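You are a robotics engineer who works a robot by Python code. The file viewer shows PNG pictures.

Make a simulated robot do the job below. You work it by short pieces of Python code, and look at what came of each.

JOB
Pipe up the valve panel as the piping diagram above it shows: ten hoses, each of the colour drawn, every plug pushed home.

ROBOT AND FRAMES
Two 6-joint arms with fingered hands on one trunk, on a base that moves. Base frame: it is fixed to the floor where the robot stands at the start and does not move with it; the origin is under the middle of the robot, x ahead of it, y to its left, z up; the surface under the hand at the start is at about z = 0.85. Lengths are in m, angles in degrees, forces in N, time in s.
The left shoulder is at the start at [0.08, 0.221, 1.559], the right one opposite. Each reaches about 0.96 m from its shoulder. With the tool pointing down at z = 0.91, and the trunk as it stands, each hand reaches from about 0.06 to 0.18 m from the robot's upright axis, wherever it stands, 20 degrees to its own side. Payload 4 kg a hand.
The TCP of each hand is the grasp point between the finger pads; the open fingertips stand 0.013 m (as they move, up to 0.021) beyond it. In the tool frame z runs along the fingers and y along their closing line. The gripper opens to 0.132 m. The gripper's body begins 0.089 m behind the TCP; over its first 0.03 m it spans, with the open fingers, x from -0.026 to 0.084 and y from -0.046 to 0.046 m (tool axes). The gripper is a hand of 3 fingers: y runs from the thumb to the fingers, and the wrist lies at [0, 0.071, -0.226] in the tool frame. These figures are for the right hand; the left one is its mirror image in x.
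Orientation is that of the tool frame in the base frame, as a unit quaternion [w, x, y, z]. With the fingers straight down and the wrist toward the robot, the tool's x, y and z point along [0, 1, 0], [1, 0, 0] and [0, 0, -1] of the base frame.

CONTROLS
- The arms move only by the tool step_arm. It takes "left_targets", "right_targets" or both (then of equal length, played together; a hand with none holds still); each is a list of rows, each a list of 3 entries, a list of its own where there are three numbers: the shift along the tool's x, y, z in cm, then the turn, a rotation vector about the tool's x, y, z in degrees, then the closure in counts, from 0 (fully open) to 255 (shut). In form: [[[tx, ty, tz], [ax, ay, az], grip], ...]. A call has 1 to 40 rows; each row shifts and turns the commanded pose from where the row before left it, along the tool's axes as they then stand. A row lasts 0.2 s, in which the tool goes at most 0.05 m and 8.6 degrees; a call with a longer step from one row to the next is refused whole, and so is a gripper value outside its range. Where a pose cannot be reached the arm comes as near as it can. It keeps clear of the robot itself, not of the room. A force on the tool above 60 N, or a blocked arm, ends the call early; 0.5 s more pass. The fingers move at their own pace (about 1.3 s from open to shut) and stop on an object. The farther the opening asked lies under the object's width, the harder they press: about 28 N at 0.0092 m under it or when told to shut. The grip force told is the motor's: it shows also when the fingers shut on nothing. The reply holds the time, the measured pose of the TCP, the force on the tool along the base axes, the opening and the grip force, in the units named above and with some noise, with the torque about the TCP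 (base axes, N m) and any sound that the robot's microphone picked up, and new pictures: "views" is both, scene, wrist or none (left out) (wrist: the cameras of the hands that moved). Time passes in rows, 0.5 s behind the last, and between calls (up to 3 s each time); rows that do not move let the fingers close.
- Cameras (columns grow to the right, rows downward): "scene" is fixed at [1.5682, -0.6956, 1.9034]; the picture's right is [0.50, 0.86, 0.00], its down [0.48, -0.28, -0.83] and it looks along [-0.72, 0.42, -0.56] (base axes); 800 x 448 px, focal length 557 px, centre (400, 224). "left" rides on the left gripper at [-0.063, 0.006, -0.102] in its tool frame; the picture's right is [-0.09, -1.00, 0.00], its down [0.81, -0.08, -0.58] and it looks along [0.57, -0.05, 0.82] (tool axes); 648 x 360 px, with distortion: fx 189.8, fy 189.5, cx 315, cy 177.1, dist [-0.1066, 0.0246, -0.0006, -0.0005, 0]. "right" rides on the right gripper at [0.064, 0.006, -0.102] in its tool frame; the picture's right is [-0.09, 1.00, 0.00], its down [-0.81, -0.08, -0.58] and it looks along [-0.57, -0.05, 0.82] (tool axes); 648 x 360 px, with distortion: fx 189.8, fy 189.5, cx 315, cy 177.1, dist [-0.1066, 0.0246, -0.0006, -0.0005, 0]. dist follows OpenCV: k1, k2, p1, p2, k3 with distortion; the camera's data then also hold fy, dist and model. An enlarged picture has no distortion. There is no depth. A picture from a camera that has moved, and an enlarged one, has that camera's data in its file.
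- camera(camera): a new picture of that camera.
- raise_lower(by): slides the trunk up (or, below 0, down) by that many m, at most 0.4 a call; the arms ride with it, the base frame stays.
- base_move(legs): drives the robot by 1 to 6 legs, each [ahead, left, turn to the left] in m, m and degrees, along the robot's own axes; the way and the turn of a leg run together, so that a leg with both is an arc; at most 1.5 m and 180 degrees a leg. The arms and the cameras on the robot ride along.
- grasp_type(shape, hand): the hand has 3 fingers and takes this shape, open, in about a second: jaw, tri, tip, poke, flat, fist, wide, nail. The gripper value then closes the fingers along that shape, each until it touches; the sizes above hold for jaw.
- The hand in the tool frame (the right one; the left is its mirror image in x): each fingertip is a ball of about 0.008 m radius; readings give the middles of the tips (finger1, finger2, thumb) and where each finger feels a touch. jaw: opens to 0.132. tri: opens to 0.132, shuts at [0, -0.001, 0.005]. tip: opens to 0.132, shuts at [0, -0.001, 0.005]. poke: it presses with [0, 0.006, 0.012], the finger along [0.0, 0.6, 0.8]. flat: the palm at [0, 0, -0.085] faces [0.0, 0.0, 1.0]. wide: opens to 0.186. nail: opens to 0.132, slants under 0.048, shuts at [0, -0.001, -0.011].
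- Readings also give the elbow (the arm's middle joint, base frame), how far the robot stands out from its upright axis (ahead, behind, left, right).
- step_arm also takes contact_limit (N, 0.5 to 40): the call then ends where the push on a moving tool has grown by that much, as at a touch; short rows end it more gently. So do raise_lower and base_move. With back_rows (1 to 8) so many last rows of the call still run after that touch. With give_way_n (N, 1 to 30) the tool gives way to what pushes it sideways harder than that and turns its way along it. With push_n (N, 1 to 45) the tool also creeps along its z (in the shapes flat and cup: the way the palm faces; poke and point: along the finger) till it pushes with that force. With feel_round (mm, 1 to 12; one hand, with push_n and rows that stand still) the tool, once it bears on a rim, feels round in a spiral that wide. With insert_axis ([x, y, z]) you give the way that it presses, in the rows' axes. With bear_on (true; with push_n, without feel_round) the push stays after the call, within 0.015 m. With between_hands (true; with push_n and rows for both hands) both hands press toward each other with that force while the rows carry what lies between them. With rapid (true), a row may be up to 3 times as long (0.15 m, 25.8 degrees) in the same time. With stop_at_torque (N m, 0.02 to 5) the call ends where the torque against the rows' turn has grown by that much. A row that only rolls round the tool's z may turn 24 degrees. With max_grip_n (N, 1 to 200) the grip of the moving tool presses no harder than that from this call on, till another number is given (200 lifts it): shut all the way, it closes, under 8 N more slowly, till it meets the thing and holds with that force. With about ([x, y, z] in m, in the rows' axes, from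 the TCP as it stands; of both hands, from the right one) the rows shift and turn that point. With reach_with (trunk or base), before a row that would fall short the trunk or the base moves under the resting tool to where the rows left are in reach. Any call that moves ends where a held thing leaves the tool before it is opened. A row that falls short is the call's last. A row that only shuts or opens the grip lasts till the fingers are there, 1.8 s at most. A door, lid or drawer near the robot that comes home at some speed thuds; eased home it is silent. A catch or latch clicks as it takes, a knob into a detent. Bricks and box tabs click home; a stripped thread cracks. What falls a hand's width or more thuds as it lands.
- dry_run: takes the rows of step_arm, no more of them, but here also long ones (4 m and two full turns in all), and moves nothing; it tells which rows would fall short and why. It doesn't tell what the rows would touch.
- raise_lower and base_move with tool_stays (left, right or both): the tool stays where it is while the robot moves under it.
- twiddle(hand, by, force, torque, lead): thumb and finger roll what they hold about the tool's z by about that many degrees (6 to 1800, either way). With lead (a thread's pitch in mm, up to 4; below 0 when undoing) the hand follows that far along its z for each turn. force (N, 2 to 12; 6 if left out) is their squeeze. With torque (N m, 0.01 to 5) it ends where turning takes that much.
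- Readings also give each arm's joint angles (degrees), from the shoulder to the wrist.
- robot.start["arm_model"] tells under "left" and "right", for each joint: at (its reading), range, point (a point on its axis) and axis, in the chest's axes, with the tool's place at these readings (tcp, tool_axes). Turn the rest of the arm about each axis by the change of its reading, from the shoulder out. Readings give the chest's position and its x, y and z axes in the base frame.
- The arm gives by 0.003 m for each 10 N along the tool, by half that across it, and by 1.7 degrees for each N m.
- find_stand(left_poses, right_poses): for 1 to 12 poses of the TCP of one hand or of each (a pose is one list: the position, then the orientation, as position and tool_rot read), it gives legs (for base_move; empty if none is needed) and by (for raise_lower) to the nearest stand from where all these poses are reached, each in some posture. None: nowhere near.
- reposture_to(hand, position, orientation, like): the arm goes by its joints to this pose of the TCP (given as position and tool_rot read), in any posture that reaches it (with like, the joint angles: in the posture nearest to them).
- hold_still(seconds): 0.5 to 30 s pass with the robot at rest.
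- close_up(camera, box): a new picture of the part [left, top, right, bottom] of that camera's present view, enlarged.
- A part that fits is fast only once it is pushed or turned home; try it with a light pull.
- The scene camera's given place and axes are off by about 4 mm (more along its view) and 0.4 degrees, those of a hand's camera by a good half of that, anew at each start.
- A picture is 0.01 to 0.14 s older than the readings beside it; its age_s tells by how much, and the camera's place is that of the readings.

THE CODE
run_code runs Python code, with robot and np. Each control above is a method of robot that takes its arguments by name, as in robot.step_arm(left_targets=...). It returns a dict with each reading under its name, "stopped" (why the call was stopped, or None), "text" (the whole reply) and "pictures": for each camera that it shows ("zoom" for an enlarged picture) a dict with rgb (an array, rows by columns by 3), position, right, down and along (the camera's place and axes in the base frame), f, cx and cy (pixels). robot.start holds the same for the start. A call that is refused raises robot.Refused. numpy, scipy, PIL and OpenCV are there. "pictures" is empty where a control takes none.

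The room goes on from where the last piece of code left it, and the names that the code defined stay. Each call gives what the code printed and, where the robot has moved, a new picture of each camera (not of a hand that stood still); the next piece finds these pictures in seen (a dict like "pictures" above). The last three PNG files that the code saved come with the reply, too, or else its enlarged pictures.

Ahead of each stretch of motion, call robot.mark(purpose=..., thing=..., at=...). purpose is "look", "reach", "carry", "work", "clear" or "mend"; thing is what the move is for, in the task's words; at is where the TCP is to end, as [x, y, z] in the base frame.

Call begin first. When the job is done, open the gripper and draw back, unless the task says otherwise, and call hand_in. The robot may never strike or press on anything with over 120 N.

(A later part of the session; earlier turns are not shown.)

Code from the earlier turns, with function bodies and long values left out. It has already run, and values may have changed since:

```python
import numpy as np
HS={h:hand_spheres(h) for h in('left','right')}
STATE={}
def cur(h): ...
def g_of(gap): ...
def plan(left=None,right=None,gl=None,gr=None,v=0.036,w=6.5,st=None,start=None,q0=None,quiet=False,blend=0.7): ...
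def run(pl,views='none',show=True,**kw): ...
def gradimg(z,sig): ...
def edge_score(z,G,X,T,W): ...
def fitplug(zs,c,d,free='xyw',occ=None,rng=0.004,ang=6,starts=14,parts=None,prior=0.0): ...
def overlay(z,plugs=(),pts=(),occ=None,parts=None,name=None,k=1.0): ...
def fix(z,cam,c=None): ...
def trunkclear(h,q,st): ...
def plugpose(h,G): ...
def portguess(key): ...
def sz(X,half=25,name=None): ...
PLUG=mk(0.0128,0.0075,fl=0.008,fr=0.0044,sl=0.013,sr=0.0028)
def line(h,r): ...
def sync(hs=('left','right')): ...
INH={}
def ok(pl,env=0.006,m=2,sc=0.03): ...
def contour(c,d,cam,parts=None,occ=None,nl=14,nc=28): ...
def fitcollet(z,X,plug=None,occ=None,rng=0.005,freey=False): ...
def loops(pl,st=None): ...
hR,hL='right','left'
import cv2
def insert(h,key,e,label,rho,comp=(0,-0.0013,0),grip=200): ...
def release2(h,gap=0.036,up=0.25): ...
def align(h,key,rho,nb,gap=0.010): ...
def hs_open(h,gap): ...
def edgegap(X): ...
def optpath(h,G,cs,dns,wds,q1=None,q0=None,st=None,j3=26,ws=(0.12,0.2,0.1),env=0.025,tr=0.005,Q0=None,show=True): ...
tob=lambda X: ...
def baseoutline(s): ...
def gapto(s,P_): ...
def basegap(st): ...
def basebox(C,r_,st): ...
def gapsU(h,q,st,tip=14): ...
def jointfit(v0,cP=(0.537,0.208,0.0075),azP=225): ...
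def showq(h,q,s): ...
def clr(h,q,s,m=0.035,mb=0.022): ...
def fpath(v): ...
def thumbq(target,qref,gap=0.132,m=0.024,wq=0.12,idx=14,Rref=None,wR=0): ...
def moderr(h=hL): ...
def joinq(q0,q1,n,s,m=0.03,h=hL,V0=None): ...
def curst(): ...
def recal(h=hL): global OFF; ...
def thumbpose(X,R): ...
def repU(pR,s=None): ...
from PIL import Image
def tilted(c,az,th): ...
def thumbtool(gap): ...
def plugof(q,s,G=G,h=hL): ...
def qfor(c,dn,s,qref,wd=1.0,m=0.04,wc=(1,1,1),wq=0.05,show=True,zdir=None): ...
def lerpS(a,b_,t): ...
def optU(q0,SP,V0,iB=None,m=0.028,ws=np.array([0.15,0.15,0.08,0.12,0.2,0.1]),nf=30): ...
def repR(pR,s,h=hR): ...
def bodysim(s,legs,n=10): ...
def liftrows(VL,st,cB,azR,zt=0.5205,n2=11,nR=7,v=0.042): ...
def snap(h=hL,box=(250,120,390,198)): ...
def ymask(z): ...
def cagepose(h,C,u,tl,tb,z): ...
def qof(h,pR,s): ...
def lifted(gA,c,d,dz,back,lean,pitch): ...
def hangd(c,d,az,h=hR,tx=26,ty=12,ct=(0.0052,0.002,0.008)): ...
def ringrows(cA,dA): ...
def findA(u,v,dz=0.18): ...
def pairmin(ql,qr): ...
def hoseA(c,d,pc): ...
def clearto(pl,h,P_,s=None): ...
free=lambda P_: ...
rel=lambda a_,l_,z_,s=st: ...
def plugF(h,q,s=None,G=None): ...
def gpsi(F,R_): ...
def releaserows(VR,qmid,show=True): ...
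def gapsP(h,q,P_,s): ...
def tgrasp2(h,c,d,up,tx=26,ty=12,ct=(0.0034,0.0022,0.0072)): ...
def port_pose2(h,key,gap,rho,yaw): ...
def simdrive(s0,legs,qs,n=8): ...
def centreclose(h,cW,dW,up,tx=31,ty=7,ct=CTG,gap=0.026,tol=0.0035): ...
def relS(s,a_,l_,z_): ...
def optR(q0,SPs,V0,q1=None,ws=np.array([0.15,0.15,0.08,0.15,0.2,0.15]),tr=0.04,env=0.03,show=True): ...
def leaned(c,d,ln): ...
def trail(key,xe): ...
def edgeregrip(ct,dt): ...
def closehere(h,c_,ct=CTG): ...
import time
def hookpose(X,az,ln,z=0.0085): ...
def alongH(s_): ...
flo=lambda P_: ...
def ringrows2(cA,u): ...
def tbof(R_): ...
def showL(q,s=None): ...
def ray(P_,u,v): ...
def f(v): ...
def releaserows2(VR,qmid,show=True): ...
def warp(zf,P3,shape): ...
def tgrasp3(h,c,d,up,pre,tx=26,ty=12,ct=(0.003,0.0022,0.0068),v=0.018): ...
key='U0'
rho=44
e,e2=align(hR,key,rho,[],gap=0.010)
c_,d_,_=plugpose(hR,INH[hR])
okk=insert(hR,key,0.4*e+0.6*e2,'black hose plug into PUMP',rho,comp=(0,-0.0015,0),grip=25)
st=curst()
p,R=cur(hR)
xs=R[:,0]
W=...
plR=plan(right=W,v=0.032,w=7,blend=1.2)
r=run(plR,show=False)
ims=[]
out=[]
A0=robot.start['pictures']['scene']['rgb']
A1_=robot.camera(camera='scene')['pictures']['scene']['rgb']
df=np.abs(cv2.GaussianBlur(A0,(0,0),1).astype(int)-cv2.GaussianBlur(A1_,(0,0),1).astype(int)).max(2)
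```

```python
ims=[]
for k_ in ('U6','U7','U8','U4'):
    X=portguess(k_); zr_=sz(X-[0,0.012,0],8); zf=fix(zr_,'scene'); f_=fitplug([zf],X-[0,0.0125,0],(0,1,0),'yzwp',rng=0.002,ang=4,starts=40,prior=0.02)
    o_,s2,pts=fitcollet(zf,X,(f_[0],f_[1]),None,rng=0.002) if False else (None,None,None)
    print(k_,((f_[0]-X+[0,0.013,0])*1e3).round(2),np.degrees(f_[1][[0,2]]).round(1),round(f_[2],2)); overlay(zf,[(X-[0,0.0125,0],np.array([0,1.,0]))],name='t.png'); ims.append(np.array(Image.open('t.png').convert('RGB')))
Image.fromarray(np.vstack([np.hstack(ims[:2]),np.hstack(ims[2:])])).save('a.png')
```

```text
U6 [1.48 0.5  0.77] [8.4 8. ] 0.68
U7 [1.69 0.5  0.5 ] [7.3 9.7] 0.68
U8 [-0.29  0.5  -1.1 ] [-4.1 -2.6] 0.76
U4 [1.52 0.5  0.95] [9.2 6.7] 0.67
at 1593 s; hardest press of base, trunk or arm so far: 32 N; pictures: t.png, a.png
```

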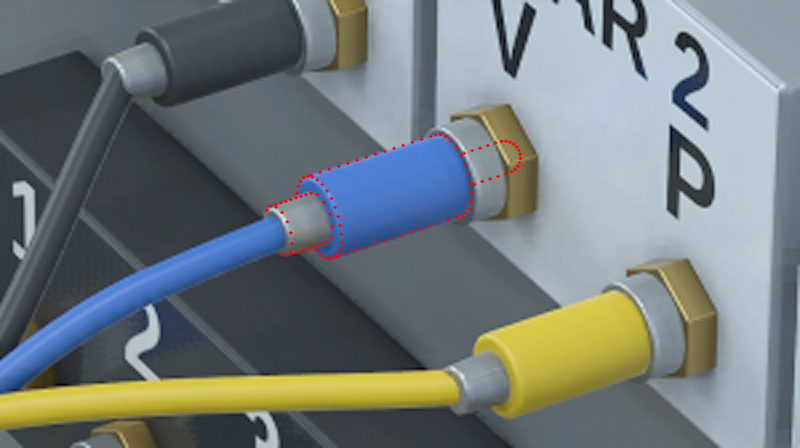

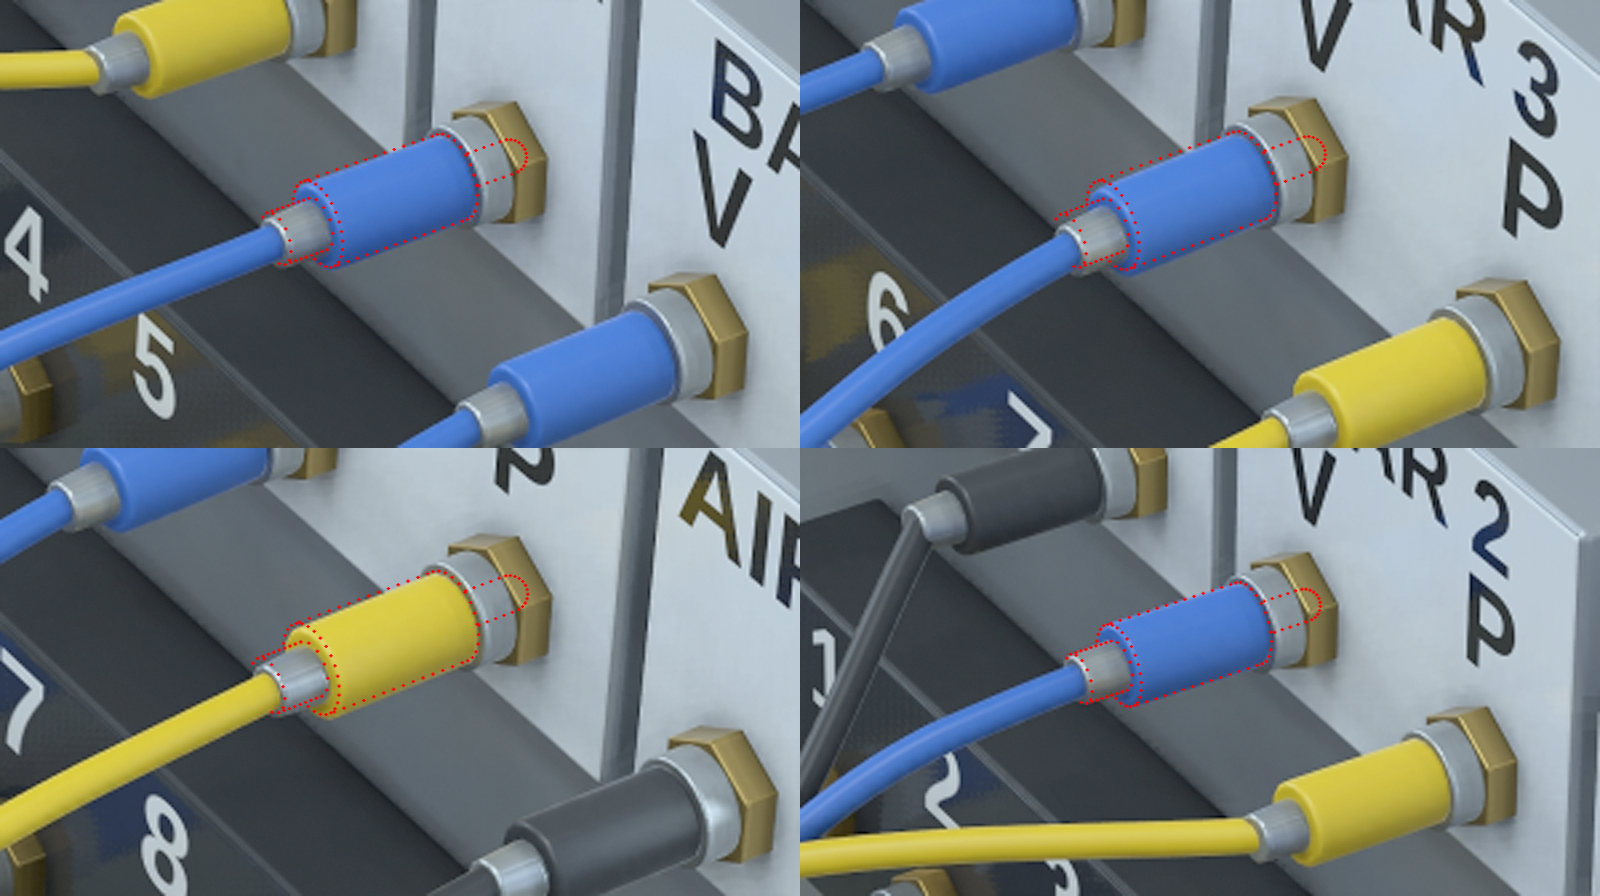

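Request:
hand_in()

```text
Handed in.
```

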